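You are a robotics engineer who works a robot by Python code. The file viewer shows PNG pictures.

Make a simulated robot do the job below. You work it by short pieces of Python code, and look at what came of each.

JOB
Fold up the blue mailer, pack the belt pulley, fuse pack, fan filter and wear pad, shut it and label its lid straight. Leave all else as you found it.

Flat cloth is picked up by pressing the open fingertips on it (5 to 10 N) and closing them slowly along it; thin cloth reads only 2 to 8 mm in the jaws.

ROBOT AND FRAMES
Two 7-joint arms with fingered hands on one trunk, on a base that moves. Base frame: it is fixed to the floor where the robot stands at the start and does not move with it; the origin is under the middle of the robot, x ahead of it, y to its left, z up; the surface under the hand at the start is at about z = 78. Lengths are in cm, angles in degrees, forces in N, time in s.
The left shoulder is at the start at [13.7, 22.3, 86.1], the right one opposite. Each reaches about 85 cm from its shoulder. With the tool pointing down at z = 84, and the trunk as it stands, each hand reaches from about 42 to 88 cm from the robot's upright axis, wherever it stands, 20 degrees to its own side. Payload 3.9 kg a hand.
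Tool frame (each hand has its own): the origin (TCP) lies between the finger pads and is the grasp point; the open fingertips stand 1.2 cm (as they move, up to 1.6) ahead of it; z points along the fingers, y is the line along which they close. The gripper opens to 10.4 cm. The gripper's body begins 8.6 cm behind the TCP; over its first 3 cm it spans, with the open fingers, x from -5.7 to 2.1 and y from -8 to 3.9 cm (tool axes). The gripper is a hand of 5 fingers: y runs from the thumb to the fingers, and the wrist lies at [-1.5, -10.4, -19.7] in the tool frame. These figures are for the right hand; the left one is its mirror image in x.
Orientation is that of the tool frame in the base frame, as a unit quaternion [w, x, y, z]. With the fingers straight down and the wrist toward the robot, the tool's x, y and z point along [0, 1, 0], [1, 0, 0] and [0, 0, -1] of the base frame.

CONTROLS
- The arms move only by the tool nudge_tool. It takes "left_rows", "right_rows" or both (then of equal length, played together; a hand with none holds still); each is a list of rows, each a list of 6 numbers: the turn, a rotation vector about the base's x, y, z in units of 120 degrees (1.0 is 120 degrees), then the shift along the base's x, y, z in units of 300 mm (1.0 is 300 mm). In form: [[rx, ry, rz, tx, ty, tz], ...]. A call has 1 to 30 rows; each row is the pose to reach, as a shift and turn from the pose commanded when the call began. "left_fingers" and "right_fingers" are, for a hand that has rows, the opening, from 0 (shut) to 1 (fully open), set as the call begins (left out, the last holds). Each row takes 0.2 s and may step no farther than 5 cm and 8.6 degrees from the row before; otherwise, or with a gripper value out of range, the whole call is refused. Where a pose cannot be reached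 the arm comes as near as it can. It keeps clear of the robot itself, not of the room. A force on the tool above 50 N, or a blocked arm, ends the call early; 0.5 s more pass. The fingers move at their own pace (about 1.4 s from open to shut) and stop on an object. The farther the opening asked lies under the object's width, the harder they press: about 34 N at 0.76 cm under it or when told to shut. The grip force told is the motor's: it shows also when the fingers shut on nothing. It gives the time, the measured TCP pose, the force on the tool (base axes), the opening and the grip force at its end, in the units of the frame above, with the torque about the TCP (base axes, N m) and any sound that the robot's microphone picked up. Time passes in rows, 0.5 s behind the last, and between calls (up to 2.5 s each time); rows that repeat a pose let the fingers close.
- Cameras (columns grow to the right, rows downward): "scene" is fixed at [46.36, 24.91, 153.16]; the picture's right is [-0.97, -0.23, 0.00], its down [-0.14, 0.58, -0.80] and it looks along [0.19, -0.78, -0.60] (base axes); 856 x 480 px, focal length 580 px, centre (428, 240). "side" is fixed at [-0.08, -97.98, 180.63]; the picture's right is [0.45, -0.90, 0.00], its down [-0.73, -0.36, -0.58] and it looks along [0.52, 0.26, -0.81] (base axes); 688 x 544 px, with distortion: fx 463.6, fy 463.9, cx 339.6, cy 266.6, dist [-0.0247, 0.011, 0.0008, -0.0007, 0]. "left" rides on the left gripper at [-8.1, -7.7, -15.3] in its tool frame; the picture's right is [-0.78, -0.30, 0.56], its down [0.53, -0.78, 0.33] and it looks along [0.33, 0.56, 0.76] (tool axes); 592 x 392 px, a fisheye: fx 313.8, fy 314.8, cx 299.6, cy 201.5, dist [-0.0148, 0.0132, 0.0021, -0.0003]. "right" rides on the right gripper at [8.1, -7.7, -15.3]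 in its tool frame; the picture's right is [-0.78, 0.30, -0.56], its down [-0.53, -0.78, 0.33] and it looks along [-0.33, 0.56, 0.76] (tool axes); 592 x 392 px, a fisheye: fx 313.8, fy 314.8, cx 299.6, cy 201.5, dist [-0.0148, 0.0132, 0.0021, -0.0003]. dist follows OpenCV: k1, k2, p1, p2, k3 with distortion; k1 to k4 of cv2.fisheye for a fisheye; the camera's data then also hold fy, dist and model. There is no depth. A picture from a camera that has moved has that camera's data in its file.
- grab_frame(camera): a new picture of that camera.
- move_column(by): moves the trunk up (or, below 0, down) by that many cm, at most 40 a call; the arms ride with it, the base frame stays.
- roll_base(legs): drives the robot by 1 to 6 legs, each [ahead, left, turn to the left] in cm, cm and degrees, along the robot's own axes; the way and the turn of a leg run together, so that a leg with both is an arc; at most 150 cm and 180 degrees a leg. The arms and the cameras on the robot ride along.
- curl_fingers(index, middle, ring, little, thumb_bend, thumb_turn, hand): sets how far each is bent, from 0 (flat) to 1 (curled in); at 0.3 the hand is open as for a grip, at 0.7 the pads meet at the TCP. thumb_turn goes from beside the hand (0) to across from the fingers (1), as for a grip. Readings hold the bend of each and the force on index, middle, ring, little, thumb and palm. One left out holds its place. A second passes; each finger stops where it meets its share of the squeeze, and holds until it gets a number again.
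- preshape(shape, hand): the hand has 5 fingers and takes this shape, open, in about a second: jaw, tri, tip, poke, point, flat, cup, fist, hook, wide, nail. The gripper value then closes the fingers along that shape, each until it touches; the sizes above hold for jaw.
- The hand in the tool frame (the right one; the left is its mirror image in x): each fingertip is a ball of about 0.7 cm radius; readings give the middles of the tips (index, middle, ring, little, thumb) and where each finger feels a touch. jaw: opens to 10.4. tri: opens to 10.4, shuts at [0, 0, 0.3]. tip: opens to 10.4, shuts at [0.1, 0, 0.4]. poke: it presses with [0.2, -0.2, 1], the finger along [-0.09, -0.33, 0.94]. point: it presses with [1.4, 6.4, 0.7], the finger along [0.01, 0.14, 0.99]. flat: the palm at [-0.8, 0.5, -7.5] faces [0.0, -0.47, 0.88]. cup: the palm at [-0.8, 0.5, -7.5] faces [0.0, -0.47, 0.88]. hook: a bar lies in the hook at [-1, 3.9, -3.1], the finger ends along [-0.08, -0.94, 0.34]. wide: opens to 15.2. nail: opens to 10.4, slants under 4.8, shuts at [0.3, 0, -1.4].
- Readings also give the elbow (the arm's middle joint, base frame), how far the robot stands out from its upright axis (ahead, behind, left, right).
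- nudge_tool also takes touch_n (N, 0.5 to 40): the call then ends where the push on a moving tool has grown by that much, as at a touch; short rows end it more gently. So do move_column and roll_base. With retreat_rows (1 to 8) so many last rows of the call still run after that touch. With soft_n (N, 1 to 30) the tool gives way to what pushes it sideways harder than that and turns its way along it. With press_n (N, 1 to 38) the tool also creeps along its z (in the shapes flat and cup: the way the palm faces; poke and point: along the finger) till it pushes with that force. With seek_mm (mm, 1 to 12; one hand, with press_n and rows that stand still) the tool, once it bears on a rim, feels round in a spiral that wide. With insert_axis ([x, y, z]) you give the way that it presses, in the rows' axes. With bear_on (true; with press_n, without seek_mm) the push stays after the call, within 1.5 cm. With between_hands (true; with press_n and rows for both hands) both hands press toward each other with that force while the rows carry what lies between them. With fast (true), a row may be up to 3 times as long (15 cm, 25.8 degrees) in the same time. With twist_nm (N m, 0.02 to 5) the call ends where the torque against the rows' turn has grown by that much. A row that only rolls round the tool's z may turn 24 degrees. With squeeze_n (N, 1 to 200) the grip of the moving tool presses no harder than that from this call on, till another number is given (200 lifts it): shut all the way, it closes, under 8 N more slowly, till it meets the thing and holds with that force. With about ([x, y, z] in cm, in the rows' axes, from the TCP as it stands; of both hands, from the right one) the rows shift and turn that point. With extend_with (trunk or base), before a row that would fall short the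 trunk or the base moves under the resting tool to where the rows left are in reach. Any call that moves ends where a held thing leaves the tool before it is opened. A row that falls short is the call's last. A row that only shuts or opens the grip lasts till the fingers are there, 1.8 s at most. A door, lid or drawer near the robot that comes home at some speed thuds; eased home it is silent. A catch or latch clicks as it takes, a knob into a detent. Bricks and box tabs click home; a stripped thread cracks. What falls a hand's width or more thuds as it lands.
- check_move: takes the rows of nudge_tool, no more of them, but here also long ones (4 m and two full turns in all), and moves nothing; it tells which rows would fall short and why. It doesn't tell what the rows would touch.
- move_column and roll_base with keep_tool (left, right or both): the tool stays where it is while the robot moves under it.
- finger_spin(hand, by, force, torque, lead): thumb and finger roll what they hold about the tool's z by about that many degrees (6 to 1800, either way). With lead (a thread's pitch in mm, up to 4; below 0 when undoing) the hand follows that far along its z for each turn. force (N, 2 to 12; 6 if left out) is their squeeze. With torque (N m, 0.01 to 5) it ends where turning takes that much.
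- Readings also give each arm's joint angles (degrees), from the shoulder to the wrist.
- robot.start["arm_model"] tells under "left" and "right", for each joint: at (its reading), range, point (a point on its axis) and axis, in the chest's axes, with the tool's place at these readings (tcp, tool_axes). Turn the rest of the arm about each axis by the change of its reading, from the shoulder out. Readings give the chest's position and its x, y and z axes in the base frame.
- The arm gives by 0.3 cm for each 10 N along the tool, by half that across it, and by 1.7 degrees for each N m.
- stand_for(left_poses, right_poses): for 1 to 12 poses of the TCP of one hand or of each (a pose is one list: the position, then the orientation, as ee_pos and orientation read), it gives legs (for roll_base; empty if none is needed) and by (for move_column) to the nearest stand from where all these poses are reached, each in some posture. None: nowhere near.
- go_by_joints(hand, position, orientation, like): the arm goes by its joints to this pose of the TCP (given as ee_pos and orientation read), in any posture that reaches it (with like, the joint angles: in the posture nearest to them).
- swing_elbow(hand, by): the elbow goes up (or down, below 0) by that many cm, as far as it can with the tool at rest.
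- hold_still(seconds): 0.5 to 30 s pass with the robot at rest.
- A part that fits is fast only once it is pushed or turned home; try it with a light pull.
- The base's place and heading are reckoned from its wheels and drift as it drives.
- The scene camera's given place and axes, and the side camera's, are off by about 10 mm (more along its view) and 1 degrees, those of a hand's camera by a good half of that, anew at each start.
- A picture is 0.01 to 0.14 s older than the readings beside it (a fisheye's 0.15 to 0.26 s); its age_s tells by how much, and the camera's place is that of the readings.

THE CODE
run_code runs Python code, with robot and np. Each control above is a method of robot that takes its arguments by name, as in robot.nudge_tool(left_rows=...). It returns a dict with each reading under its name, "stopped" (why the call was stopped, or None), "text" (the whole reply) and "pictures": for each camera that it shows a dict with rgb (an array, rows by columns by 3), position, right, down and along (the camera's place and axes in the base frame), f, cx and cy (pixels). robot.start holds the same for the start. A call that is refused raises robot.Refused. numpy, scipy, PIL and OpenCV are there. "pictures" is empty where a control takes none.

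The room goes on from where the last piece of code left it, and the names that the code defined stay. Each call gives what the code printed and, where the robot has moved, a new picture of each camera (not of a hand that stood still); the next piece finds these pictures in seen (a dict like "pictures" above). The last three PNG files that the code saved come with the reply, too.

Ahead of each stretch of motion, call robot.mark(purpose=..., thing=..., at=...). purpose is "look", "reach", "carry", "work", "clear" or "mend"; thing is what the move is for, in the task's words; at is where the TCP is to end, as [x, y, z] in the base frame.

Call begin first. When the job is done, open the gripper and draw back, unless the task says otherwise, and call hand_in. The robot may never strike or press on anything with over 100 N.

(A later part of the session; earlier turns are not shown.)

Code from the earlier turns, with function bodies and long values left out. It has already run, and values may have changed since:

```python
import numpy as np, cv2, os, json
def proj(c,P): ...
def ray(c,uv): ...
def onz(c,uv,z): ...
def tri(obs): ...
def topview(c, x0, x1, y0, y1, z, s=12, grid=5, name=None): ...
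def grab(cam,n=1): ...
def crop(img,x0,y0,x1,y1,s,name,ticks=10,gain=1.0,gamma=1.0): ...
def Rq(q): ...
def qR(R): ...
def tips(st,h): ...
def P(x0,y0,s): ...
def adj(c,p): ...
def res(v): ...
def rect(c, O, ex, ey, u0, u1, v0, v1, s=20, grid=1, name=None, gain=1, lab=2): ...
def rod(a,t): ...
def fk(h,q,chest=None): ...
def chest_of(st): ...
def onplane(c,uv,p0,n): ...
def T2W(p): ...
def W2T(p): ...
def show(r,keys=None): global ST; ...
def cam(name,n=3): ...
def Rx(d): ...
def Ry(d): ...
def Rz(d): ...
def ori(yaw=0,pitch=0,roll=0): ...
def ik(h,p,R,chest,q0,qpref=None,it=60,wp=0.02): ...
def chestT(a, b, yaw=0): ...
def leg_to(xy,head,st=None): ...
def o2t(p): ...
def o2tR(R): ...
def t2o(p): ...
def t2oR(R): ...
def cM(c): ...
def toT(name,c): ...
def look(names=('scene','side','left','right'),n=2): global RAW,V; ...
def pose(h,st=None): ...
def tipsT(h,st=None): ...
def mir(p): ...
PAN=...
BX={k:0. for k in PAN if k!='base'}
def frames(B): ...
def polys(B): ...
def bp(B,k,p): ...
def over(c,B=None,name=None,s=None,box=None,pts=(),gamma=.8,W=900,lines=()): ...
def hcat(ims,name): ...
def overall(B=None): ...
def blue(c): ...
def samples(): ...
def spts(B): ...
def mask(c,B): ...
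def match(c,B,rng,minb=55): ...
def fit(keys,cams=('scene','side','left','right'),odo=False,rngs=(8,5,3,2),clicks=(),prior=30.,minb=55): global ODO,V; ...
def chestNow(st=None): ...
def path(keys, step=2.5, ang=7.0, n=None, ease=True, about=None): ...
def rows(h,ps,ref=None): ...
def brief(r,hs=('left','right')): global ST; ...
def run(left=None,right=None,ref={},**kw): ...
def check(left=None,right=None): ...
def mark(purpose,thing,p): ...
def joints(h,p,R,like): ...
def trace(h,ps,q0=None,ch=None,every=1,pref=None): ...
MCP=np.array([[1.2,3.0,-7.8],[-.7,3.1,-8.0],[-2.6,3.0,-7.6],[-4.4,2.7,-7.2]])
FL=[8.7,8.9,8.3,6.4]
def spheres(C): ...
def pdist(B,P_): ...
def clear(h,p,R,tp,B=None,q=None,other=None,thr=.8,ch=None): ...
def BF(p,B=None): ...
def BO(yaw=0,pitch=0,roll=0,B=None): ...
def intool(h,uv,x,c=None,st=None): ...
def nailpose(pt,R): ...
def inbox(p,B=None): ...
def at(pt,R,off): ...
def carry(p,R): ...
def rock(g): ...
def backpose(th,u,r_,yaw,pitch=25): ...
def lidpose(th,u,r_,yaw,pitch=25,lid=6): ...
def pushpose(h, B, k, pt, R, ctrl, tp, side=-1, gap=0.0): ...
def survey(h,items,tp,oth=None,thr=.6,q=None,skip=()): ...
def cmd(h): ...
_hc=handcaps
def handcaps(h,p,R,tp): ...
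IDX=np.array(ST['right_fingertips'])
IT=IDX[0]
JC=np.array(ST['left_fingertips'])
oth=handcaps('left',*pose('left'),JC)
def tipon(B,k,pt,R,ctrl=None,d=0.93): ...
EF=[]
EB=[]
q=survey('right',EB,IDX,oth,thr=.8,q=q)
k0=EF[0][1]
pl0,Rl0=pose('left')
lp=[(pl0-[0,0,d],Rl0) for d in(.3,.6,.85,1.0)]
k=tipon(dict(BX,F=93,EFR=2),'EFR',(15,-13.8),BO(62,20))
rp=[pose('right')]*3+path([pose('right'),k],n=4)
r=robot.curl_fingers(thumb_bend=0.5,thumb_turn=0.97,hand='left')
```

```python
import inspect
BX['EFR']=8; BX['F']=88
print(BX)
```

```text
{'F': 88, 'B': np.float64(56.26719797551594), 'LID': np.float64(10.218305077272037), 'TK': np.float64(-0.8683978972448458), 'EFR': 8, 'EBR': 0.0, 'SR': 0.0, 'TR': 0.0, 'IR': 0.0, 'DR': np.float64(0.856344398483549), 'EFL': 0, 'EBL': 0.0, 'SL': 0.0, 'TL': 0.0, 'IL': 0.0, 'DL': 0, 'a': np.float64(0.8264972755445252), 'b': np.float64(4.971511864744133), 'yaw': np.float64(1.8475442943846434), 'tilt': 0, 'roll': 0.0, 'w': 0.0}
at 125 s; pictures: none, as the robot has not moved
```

```python
look(); overall()
for h in ('left','right'): print(h,pose(h),tipsT(h).round(2))
print(PAN)
print(ST['text'])
```

```text
left (array([-5.53, -2.26,  2.34]), array([[-0.98,  0.19, -0.04],
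       [ 0.19,  0.96, -0.18],
       [ 0.  , -0.19, -0.98]])) [[-3.9   2.99  0.93]
 [-5.58  3.4   0.95]
 [-7.14  3.99  1.26]
 [-8.62  4.4   3.2 ]
 [-5.79 -5.7   2.69]]
right (array([24.03, -5.62,  0.44]), array([[-0.44, -0.85, -0.31],
       [-0.9 ,  0.41,  0.15],
       [ 0.  ,  0.34, -0.94]])) [[16.1  -3.23  5.99]
 [26.8  -5.93  5.59]
 [27.95 -4.7   5.97]
 [28.61 -3.6   6.43]
 [18.99 -7.59  6.78]]
{'base': (None, None, None, [(-12.55, -8), (12.55, -8), (12.55, 8), (-12.55, 8)]), 'F': ('base', (0, -8), (-1, 0), [(-12.25, -8), (-12.25, -15.8), (-1.1, -15.8), (-0.6, -14.8), (0.6, -14.8), (1.1, -15.8), (12.25, -15.8), (12.25, -8)]), 'B': ('base', (0, 8), (1, 0), [(-12.25, 8), (12.25, 8), (12.25, 15.8), (-12.25, 15.8)]), 'LID': ('B', (0, 15.8), (1, 0), [(-11.5, 15.8), (11.5, 15.8), (11.5, 31.4), (-11.5, 31.4)]), 'TK': ('LID', (0, 31.4), (1, 0), [(-11, 31.4), (11, 31.4), (11, 36.8), (10.4, 38.2), (9, 38.8), (-9, 38.8), (-10.4, 38.2), (-11, 36.8)]), 'EFR': ('F', (12.25, 0), (0, -1), [(12.25, -8.35), (19.8, -8.35), (19.8, -14.1), (17.4, -15.3), (12.25, -15.7)]), 'EBR': ('B', (12.25, 0), (0, -1), [(12.25, 8.35), (19.8, 8.35), (19.8, 14.1), (17.4, 15.3), (12.25, 15.7)]), 'SR': ('base', (12.55, 0), (0, -1), [(12.55, -8.1), (20.4, -8.1), (20.4, 8.1), (12.55, 8.1)]), 'TR': ('SR', (20.4, 0), (0, -1), [(20.4, -7.75), (21.1, -7.75), (21.1, 7.75), (20.4, 7.75)]), 'IR': ('TR', (21.1, 0), (0, -1), [(21.1, -7.75), (28.7, -7.45), (28.7, 7.45), (21.1, 7.75)]), 'DR': ('LID', (11.5, 0), (0, -1), [(11.5, 16.0), (13.2, 16.5), (15.2, 17.9), (18.4, 22.8), (18.4, 28.4), (11.5, 30.9)]), 'EFL': ('F', (-12.25, 0), (0, 1), [(-12.25, -8.35), (-19.8, -8.35), (-19.8, -14.1), (-17.4, -15.3), (-12.25, -15.7)]), 'EBL': ('B', (-12.25, 0), (0, 1), [(-12.25, 8.35), (-19.8, 8.35), (-19.8, 14.1), (-17.4, 15.3),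 (-12.25, 15.7)]), 'SL': ('base', (-12.55, 0), (0, 1), [(-12.55, -8.1), (-20.4, -8.1), (-20.4, 8.1), (-12.55, 8.1)]), 'TL': ('SL', (-20.4, 0), (0, 1), [(-20.4, -7.75), (-21.1, -7.75), (-21.1, 7.75), (-20.4, 7.75)]), 'IL': ('TL', (-21.1, 0), (0, 1), [(-21.1, -7.75), (-28.7, -7.45), (-28.7, 7.45), (-21.1, 7.75)]), 'DL': ('LID', (-11.5, 0), (0, 1), [(-11.5, 16.0), (-13.2, 16.5), (-15.2, 17.9), (-18.4, 22.8), (-18.4, 28.4), (-11.5, 30.9)])}
time_s: 124.8
left_ee_pos: [16.34, -69.51, 80.52]
left_orientation: [-0.084, 0.881, 0.464, -0.042]
left_wrist_force: [0.5, 0.6, 18.2]
left_mean force: [0.07, 1.22, 18.02]
left_moment: [-0.4, -0.9, 0.06]
left_opening: 7.62
left_finger_force: 8.9
left_shape: fingers
left_bend: [0.31, 0.33, 0.3, 0.3, 0.58, 0.96]
left_finger forces: [0.0, 18.0, 0.0, 0.0, 0.0, 0.1]
left_fingertips: [[-0.59, 5.64, 0.36], [1.14, 5.71, 0.33], [2.78, 5.92, -0.02], [4.32, 5.67, -1.94], [-0.41, -3.43, 0.29]]
left_touch: [-, [0.93, 5.82, 1.08], -, -, -]
left_joint angles: [52.5, 32.2, -79.3, 131.7, 29.8, -97.6, 76.9]
left_elbow: [23.73, -37.22, 96.39]
right_ee_pos: [1.56, -95.33, 78.62]
right_orientation: [0.072, 0.41, 0.895, 0.158]
right_wrist_force: [-0.7, -0.2, 0.7]
right_mean force: [-1.58, -0.18, 0.06]
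right_moment: [0.03, -0.15, 0.12]
right_opening: 3.78
right_finger_force: 0.7
right_shape: fingers
right_bend: [0.0, 1.0, 1.0, 1.0, 0.34, 0.23]
right_finger forces: [1.6, 0.0, 0.0, 0.0, 0.0, 0.0]
right_fingertips: [[1.32, 9.58, -2.42], [-0.93, -0.71, -5.74], [-2.54, -1.04, -6.27], [-3.82, -0.99, -6.74], [3.98, 5.62, -4.7]]
right_touch: [[0.99, 10.42, -2.29], -, -, -, -]
right_joint angles: [-29.2, 52.1, 9.7, 122.7, 98.2, -50.7, -65.0]
right_elbow: [-39.7, -103.98, 96.9]
trunk travel left (down, up): [-26.5, 12.6]
robot x, y, heading: [-14.32, -61.89, -23.7]
stands out: [39.6, 38.8, 44.7, 56.2]
chest position: [-15.86, -61.62, 114.91]
chest axes: [[0.9135, -0.4028, -0.0566], [0.4035, 0.915, 0.0012], [0.0513, -0.0239, 0.9984]]
at 125 s; pictures: a.png, b.png
```

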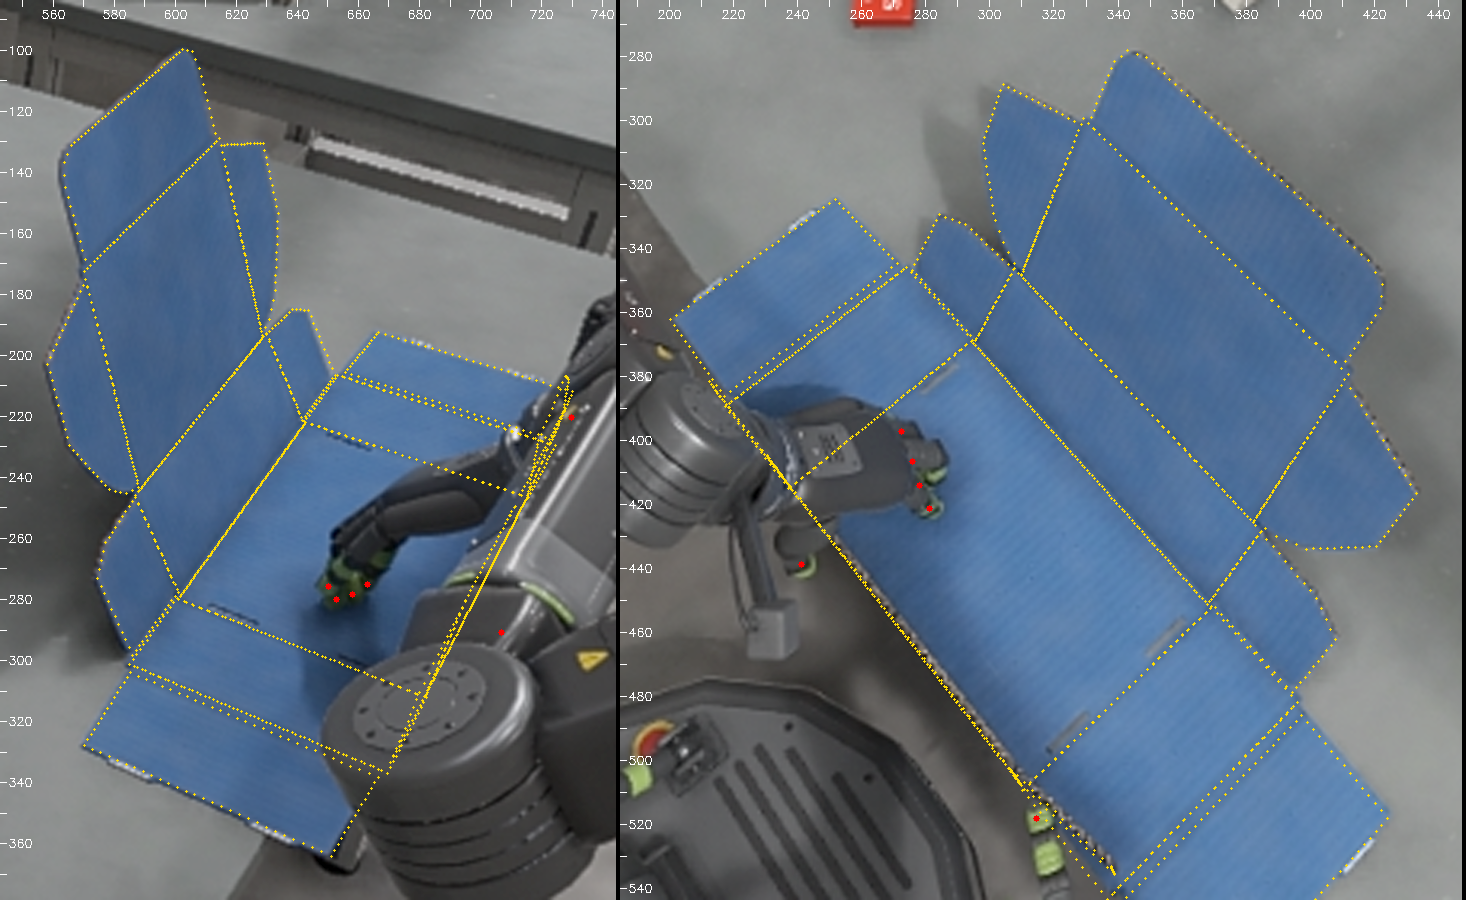

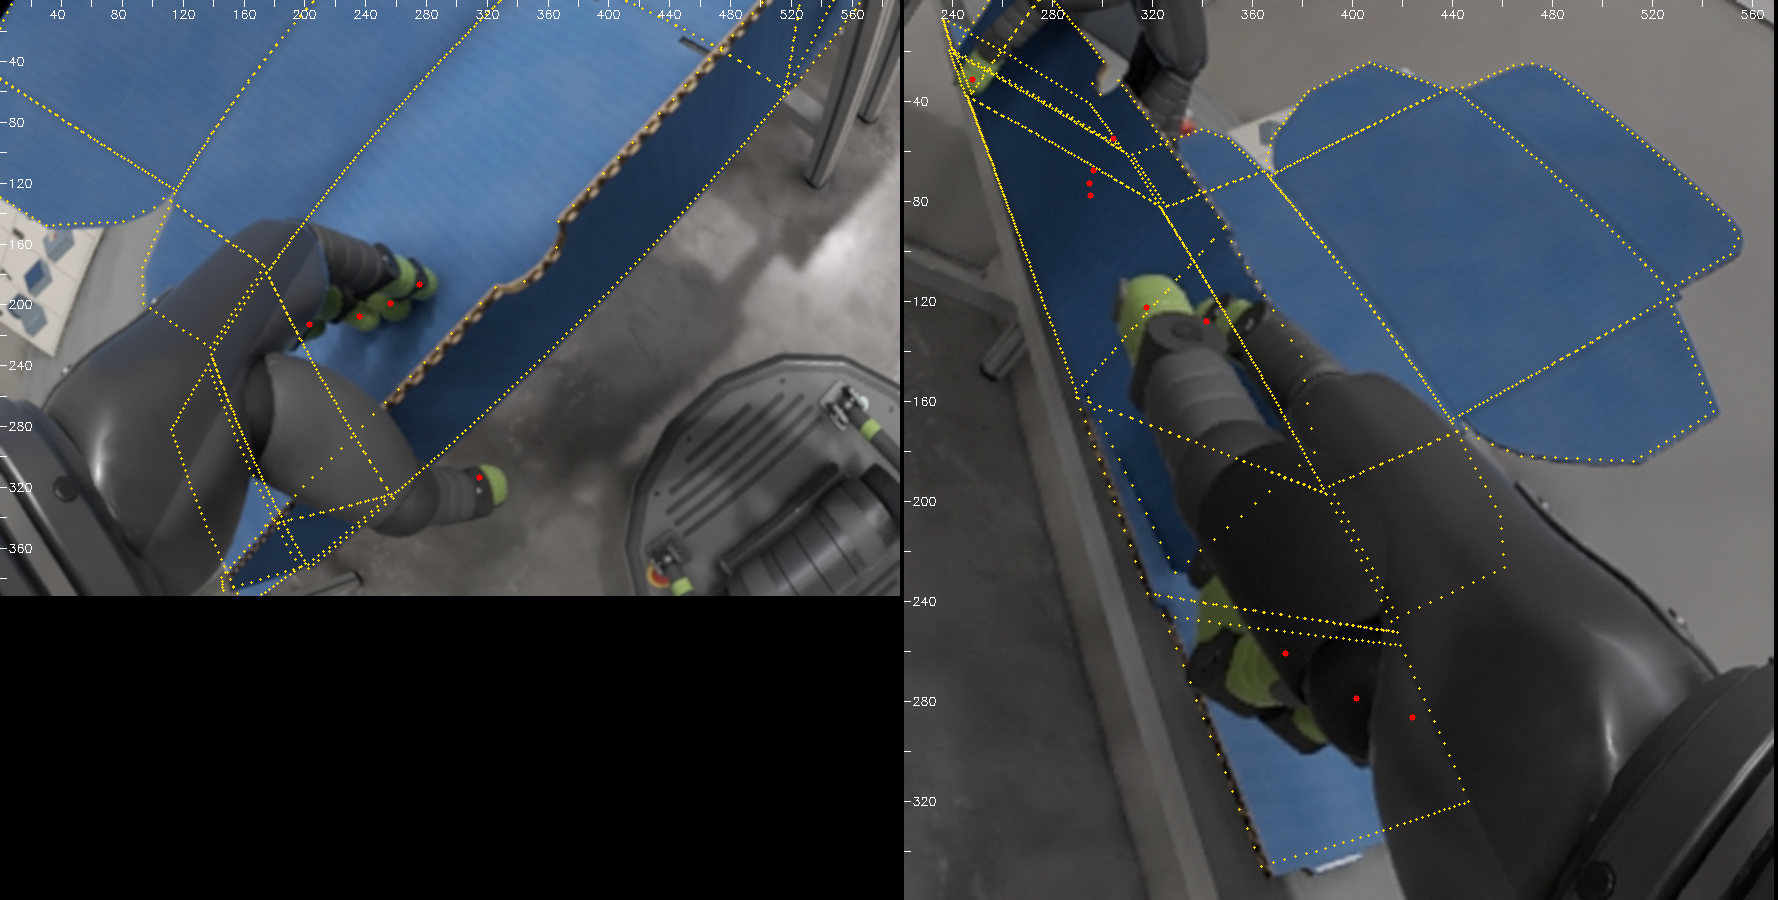

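```python
keys=[pose('right')]+[tipon(dict(BX,F=89,EFR=e),'EFR',(12.25+l,-8-h),BO(yw,pt)) for e,l,h,yw,pt in [(15,4.3,5.5,65,19),(35,5.3,5.3,70,18),(60,5.6,5.2,76,18),(85,5.6,5.2,82,18),(107,5.6,5.2,86,18),(125,5.6,5.2,88,18)]]
ps=path(keys,step=1.3,ang=5,about=IT)
print(len(ps))
mark('work','right front ear of the blue mailer',ps[-1][0])
r=run(right=ps+[ps[-1]])
print(r['left_finger forces'],r['left_bend'],r['right_touch'])
look(); BX['EFR']=120; overall()
```

```text
11
t 127.6 stopped: None | ["right joints allow a turn about the tool's z of: [150.0, -140.0]"]
right p [19.11  3.54  0.1 ] y [-0.95  0.01  0.31] z [-0.31  0.   -0.95] F [ 0.38  0.38 -0.6 ] open 3.89 ff [0.6, 0.1, 0.1, 0.0, 0.0, 0.0] q [ 17.  45. -21. 100.  98. -76. -72.] elb [ 45. -24.  14.]
[0.0, 17.1, 0.0, 0.0, 2.1, 0.0] [0.31, 0.33, 0.3, 0.3, 0.52, 0.97] [[1.61, 10.37, -2.28], None, None, None, None]
at 128 s; pictures: scene, right, side, a.png, b.png
```

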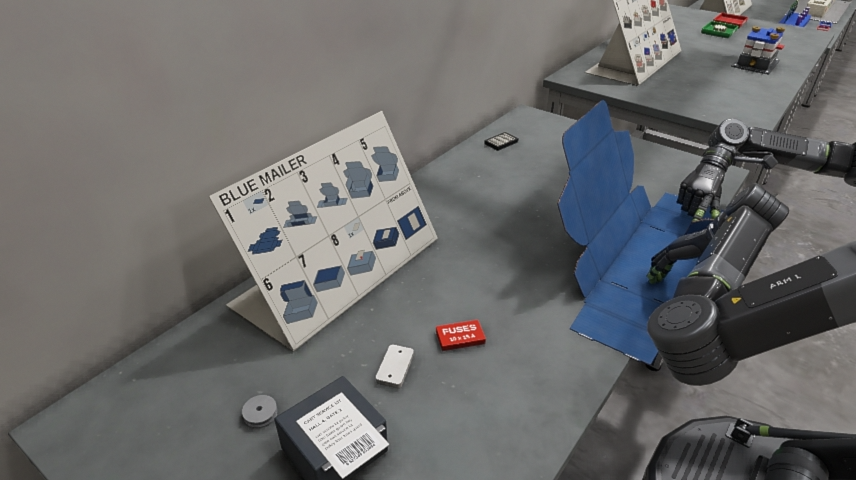

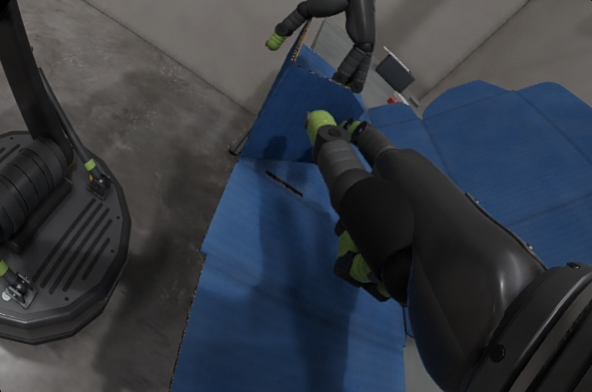

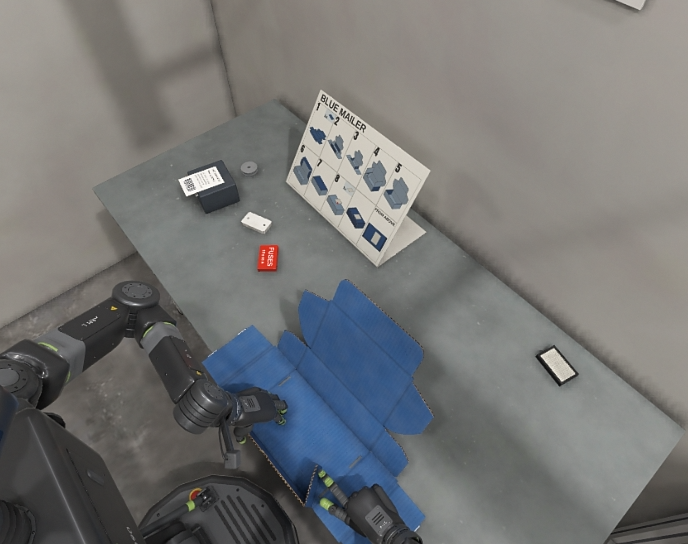

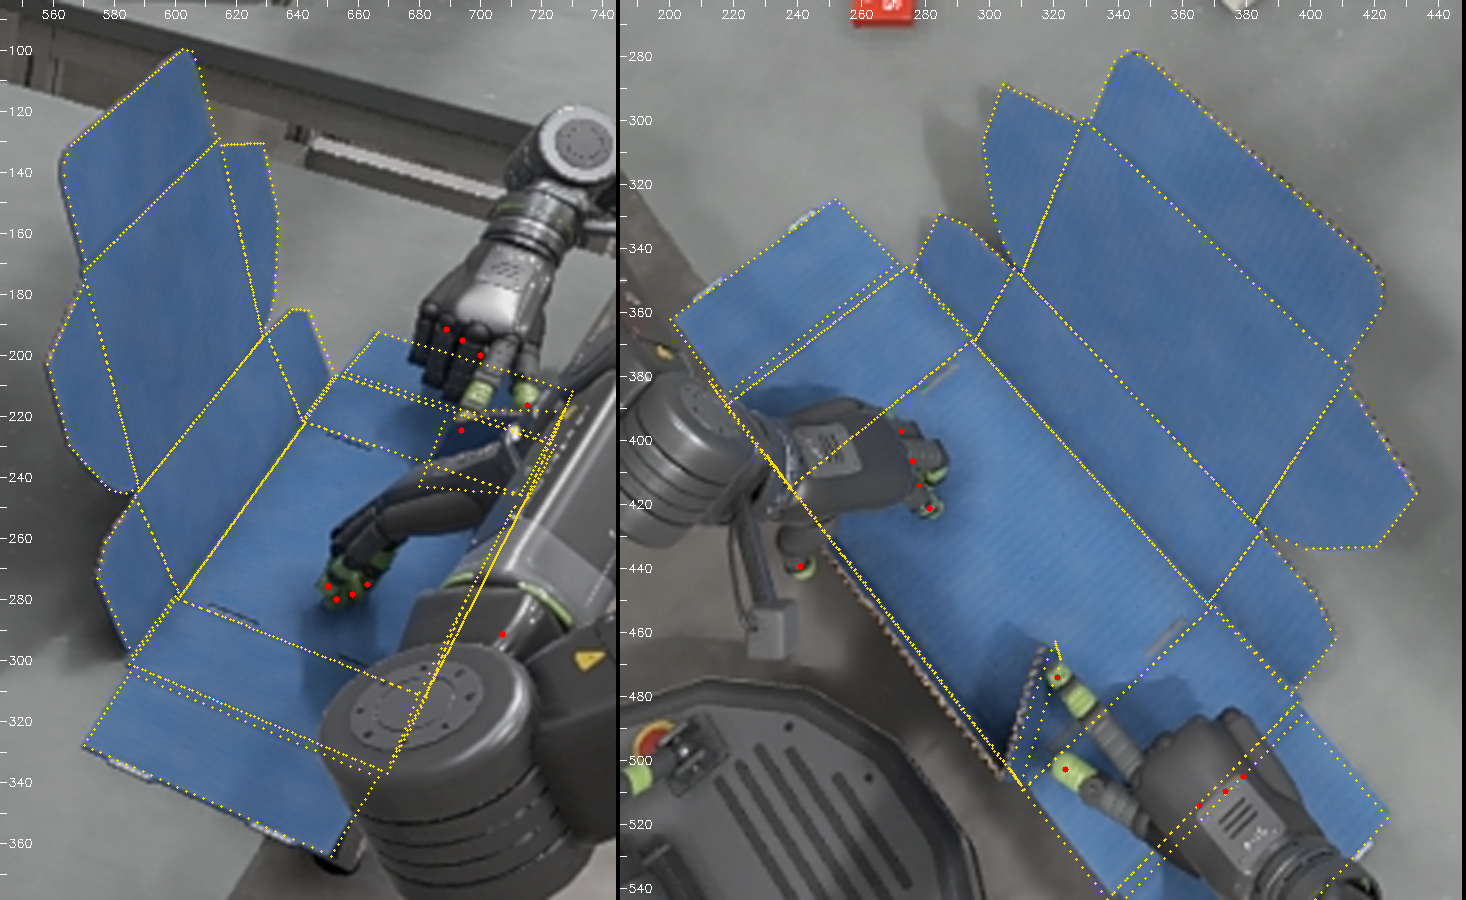

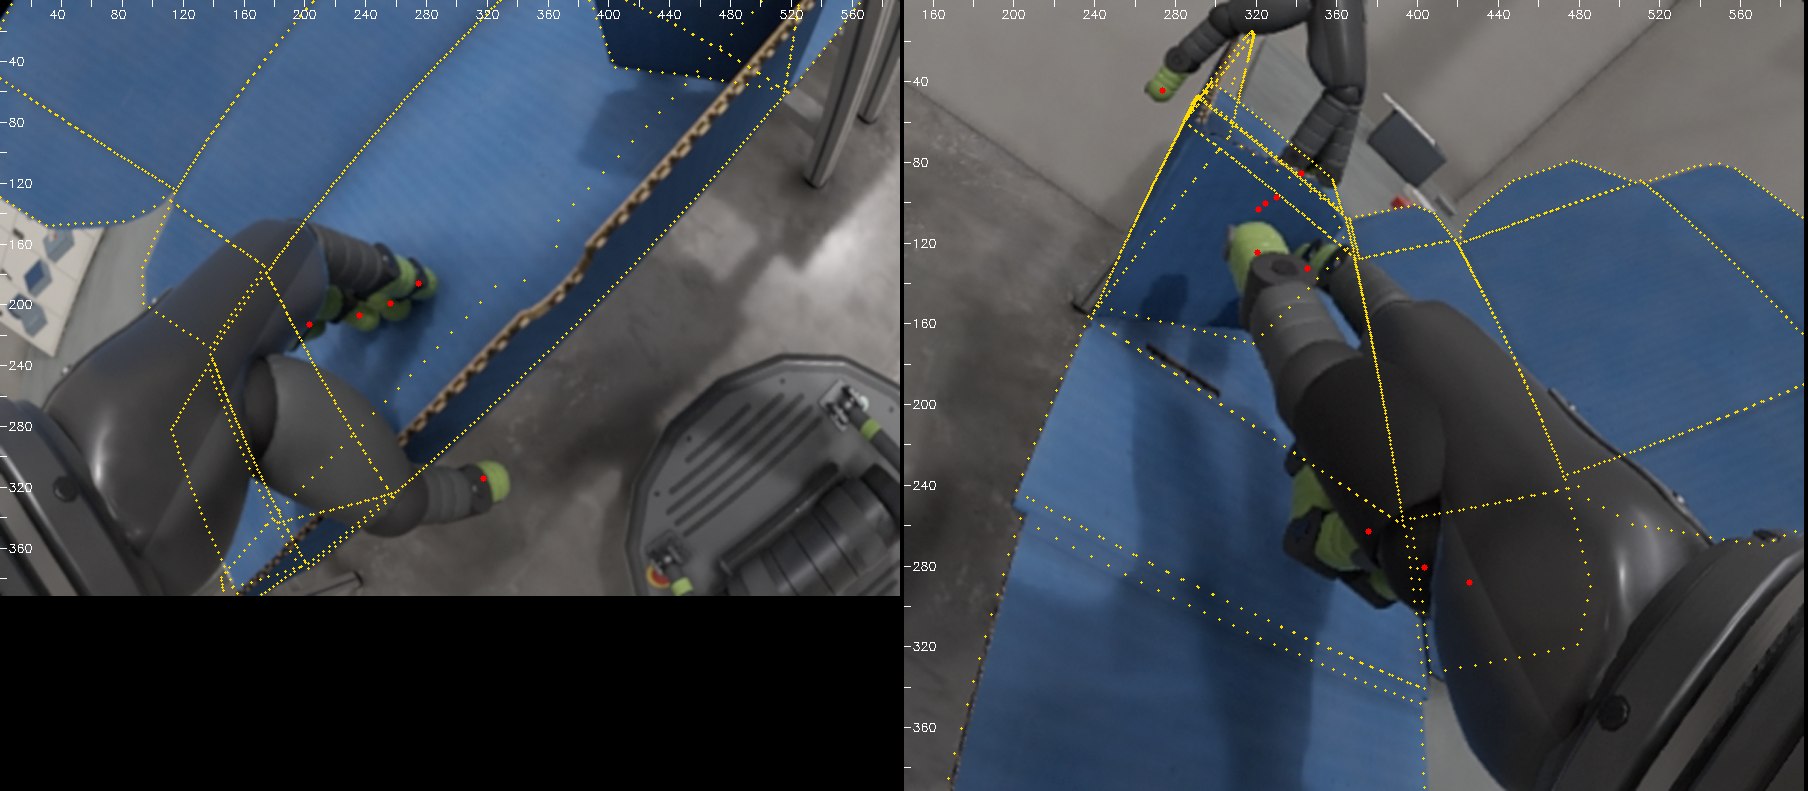

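```python
BX['F']=82; BX['EFR']=123
fit(['a','b','yaw','F','EFR','B','LID'],rngs=(5,3,2))
overall()
print(tipsT('left').round(2), inbox(tipsT('left')).round(2) if True else '')
```

```text
{'a': (0.82, 0.0), 'b': (4.92, 0.0), 'yaw': (1.91, 0.1), 'F': (85.26, 0.3), 'EFR': (123.0, 30.0), 'B': (55.85, 0.4), 'LID': (10.52, 0.5)} ODO [-0.5  0.   0. ] {'scene': 156, 'side': 242, 'left': 92, 'right': 187} med 0.4
[[-3.9   2.99  0.93]
 [-5.59  3.4   0.94]
 [-7.14  3.98  1.25]
 [-8.63  4.39  3.19]
 [-5.76 -5.81  2.56]] [[ -4.78  -1.77   0.93]
 [ -6.45  -1.31   0.94]
 [ -7.99  -0.67   1.25]
 [ -9.46  -0.22   3.19]
 [ -6.93 -10.51   2.56]]
at 128 s; pictures: a.png, b.png
```

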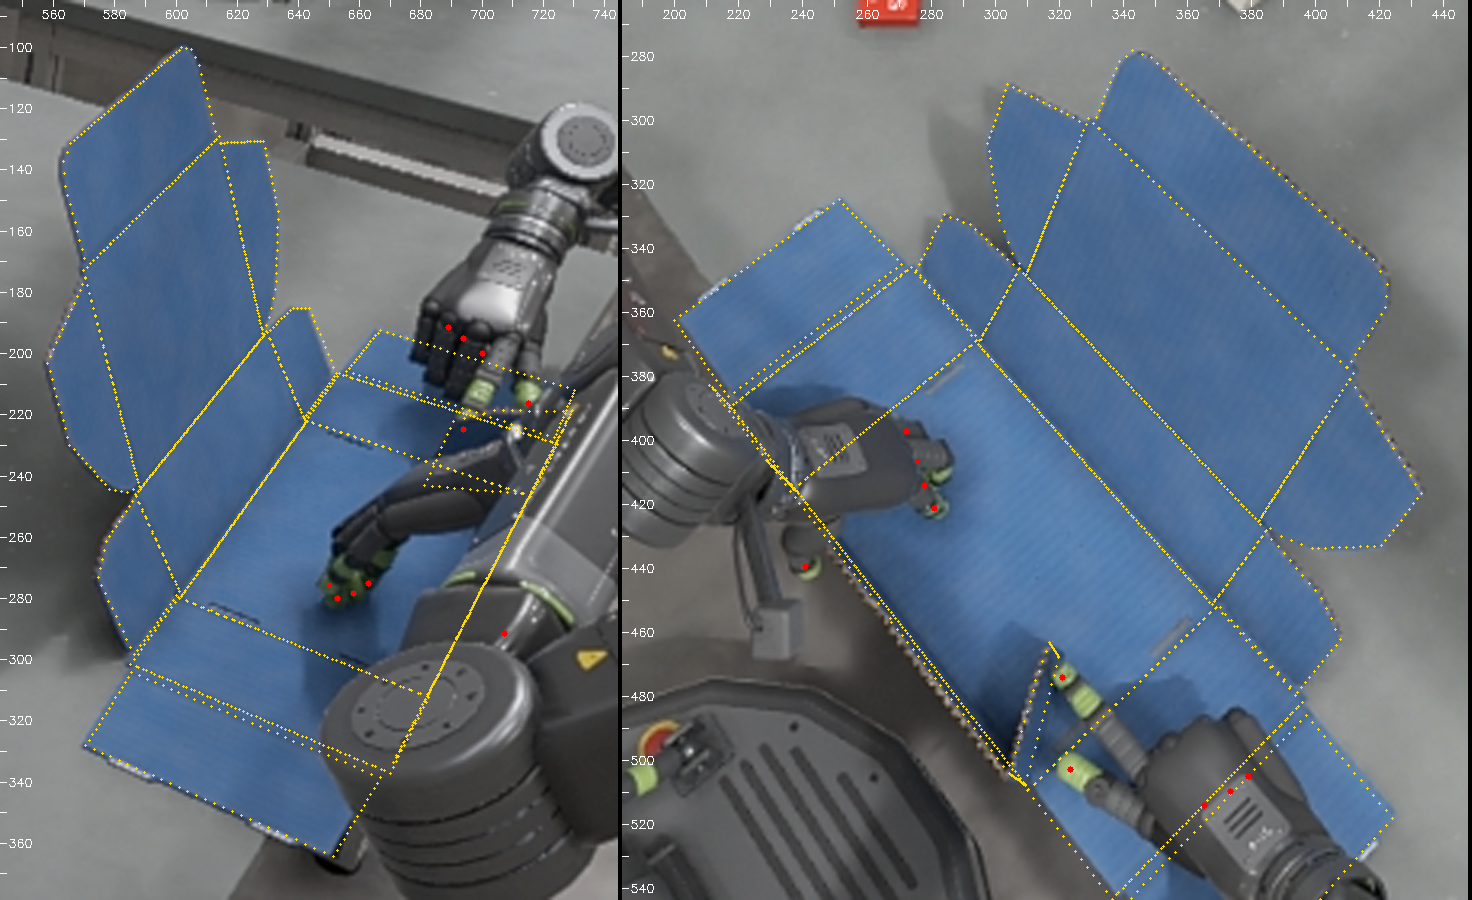

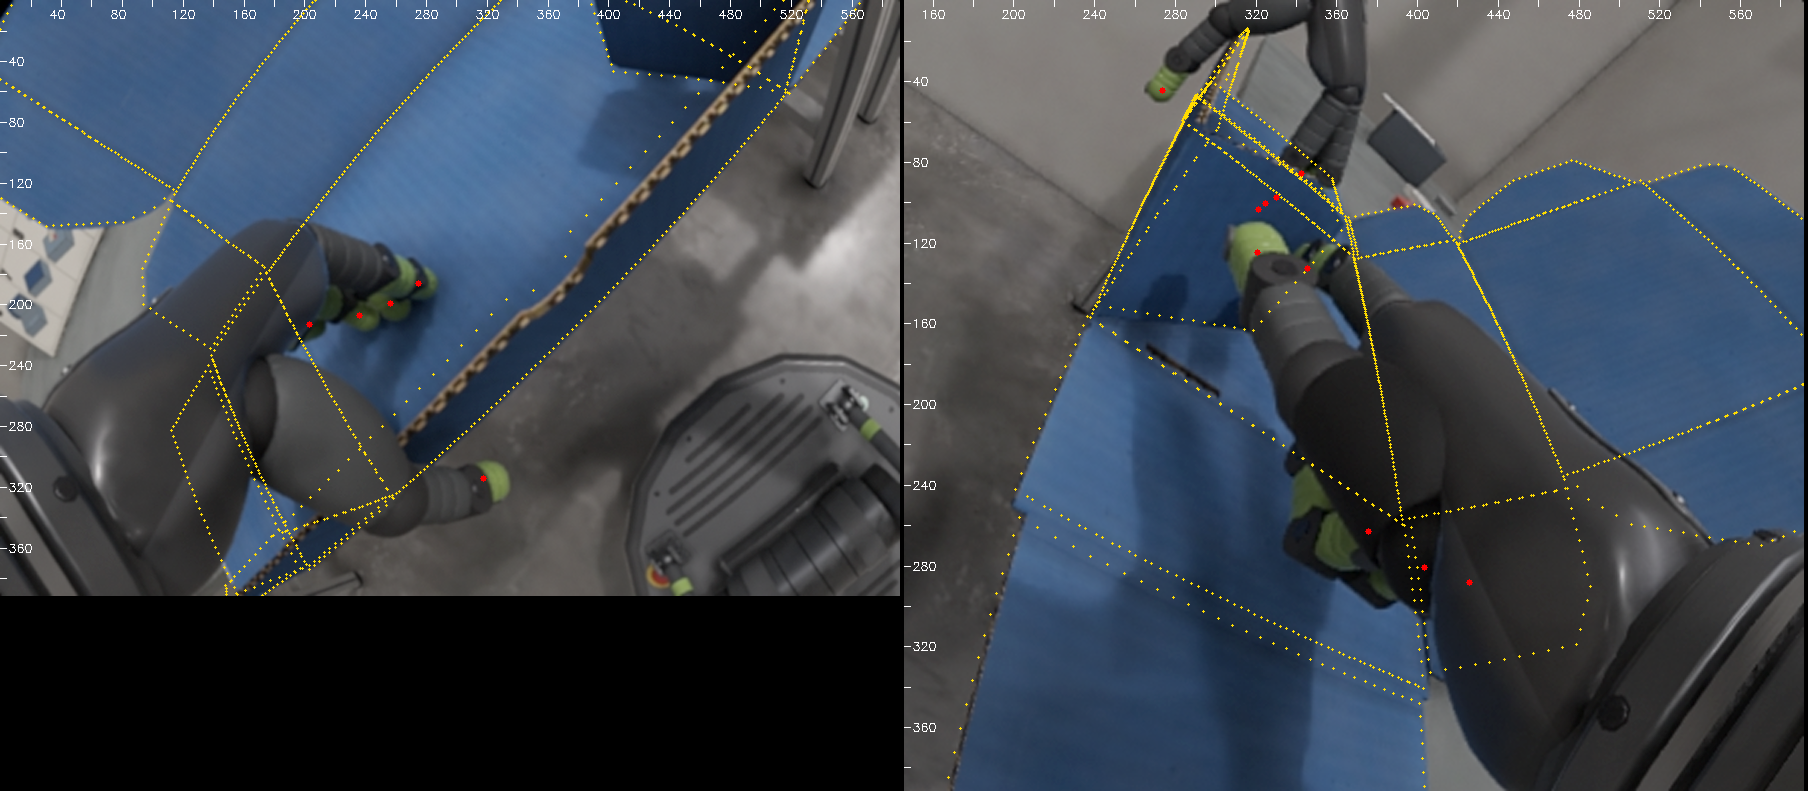

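```python
BX['F']=81.5
def BT(u,v,w): return bp(dict(BX,tilt=0,roll=0,w=0),'base',(u,v,w-.15))
Brest=dict(BX,EFR=64)
items=[('k1',at(BT(16,0.5,5.6),BO(88,18),IT),Brest),('k2',at(BT(21.8,7,5.2),BO(88,18),IT),Brest),('k3',at(BT(21.3,11.6,4.3),BO(88,18),IT),Brest),('k4',at(BT(18.3,12.2,4.0),BO(88,18),IT),Brest)]
for Bk,e,l,h,yw in [(57,0,5.5,5.0,88),(72,5,5.3,4.9,88),(76,30,5.3,5,88),(76,60,5.3,5,88),(72,90,5.3,5,86),(66,110,5.3,5,84),(62,125,5.3,5,82)]:
    B_=dict(Brest,B=Bk,EBR=e);items.append(((Bk,e),tipon(B_,'EBR',(12.25+l,8+h),BO(yw,18)),B_))
oth=handcaps('left',*pose('left'),np.array(ST['left_fingertips']))
survey('right',items,IDX,oth,thr=.8)
for lab,(p,R),B_ in items: print(lab,inbox(p+R@IT).round(1))
```

```text
k1 [ 25.  47. -22.  86. 104. -82. -82.] 0.0 elb [ 45. -21.  16.] wr [41.  9. 16.] {}
k2 [ 42.  42. -29.  59. 105. -91. -94.] 0.0 elb [ 44. -15.  18.] wr [47. 15. 15.] {}
k3 [  54.   35.  -35.   39.  103.  -92. -102.] 0.0 elb [40. -9. 20.] wr [46. 20. 15.] {}
k4 [ 53.  33. -37.  43. 103. -89. -99.] 0.0 elb [39. -9. 20.] wr [43. 20. 14.] {'f0/EBR': 0.0}
(57, 0) [ 51.  35. -38.  47. 105. -88. -97.] 0.0 elb [ 40. -10.  19.] wr [43. 20. 14.] {'f0/EBR': -0.5}
(72, 5) [ 48.  38. -37.  55. 107. -86. -93.] 0.0 elb [ 42. -12.  19.] wr [42. 18. 15.] {'f0/EBR': -0.1}
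(76, 30) [ 43.  43. -36.  65. 108. -83. -89.] 0.0 elb [ 44. -15.  19.] wr [42. 16. 16.] {'f0/EBR': 0.2}
(76, 60) [ 38.  46. -35.  75. 109. -80. -85.] 0.0 elb [ 45. -17.  18.] wr [41. 13. 16.] {'f0/EBR': 0.2}
(72, 90) [ 35.  47. -35.  82. 108. -75. -79.] 0.0 elb [ 45. -18.  18.] wr [38. 12. 17.] {'f0/EBR': 0.2}
(66, 110) [ 35.  46. -35.  85. 106. -72. -75.] 0.0 elb [ 45. -18.  17.] wr [36. 11. 17.] {'f0/EBR': 0.2}
(62, 125) [ 35.  45. -35.  86. 103. -70. -72.] 0.0 elb [ 44. -17.  17.] wr [35. 11. 17.] {'f0/EBR': 0.2}
k1 [16.   0.5  5.6]
k2 [21.8  7.   5.2]
k3 [21.3 11.6  4.3]
k4 [18.3 12.2  4. ]
(57, 0) [17.8 11.5  3.8]
(72, 5) [17.6 10.   4.7]
(76, 30) [17.3  7.4  5.4]
(76, 60) [15.7  5.2  6. ]
(72, 90) [13.2  4.5  6.5]
(66, 110) [11.3  5.2  6.9]
(62, 125) [10.   6.   6.9]
at 128 s; pictures: none, as the robot has not moved
```

```python
keys=[pose('right'),at(BT(16,0.5,5.6),BO(88,18),IT),at(BT(21.9,7,5.2),BO(88,18),IT),at(BT(21.7,11.6,4.3),BO(88,18),IT),at(BT(18.2,12.2,3.9),BO(88,18),IT)]
p1=path(keys,step=2.2,ang=5,about=IT)
keys2=[keys[-1]]+[tipon(dict(BX,B=Bk,EBR=e),'EBR',(12.25+l,8+h),BO(yw,18)) for Bk,e,l,h,yw in [(70,5,5.3,4.9,88),(73,30,5.3,5,88),(72,60,5.3,5,88),(67,90,5.3,5,86),(61,110,5.3,5,84),(57,127,5.3,5,82)]]
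p2=path(keys2,step=1.5,ang=5,about=IT)
print(len(p1),len(p2))
mark('work','right back ear of the blue mailer',p2[-1][0])
r=run(right=p1+p2+[p2[-1]])
print(r['left_finger forces'],r['left_bend'],r['right_touch'])
look(); BX['EFR']=64;BX['EBR']=125;BX['B']=57; overall()
```

```text
12 11
t 133.0 stopped: None | ["right joints allow a turn about the tool's z of: [150.0, -120.0]"]
right p [18.91 12.33  1.72] y [-0.95  0.09  0.31] z [-0.31  0.03 -0.95] F [0.35 0.7  0.8 ] open 3.9 ff [0.8, 0.0, 0.0, 0.0, 0.0, 0.0] q [ 31.  38. -24.  85.  95. -78. -70.] elb [ 42. -17.  14.]
[0.0, 17.9, 0.1, 0.0, 1.3, 0.0] [0.31, 0.33, 0.3, 0.3, 0.61, 0.97] [[0.77, 10.41, -2.44], None, None, None, None]
at 133 s; pictures: scene, right, left, side, a.png, b.png
```

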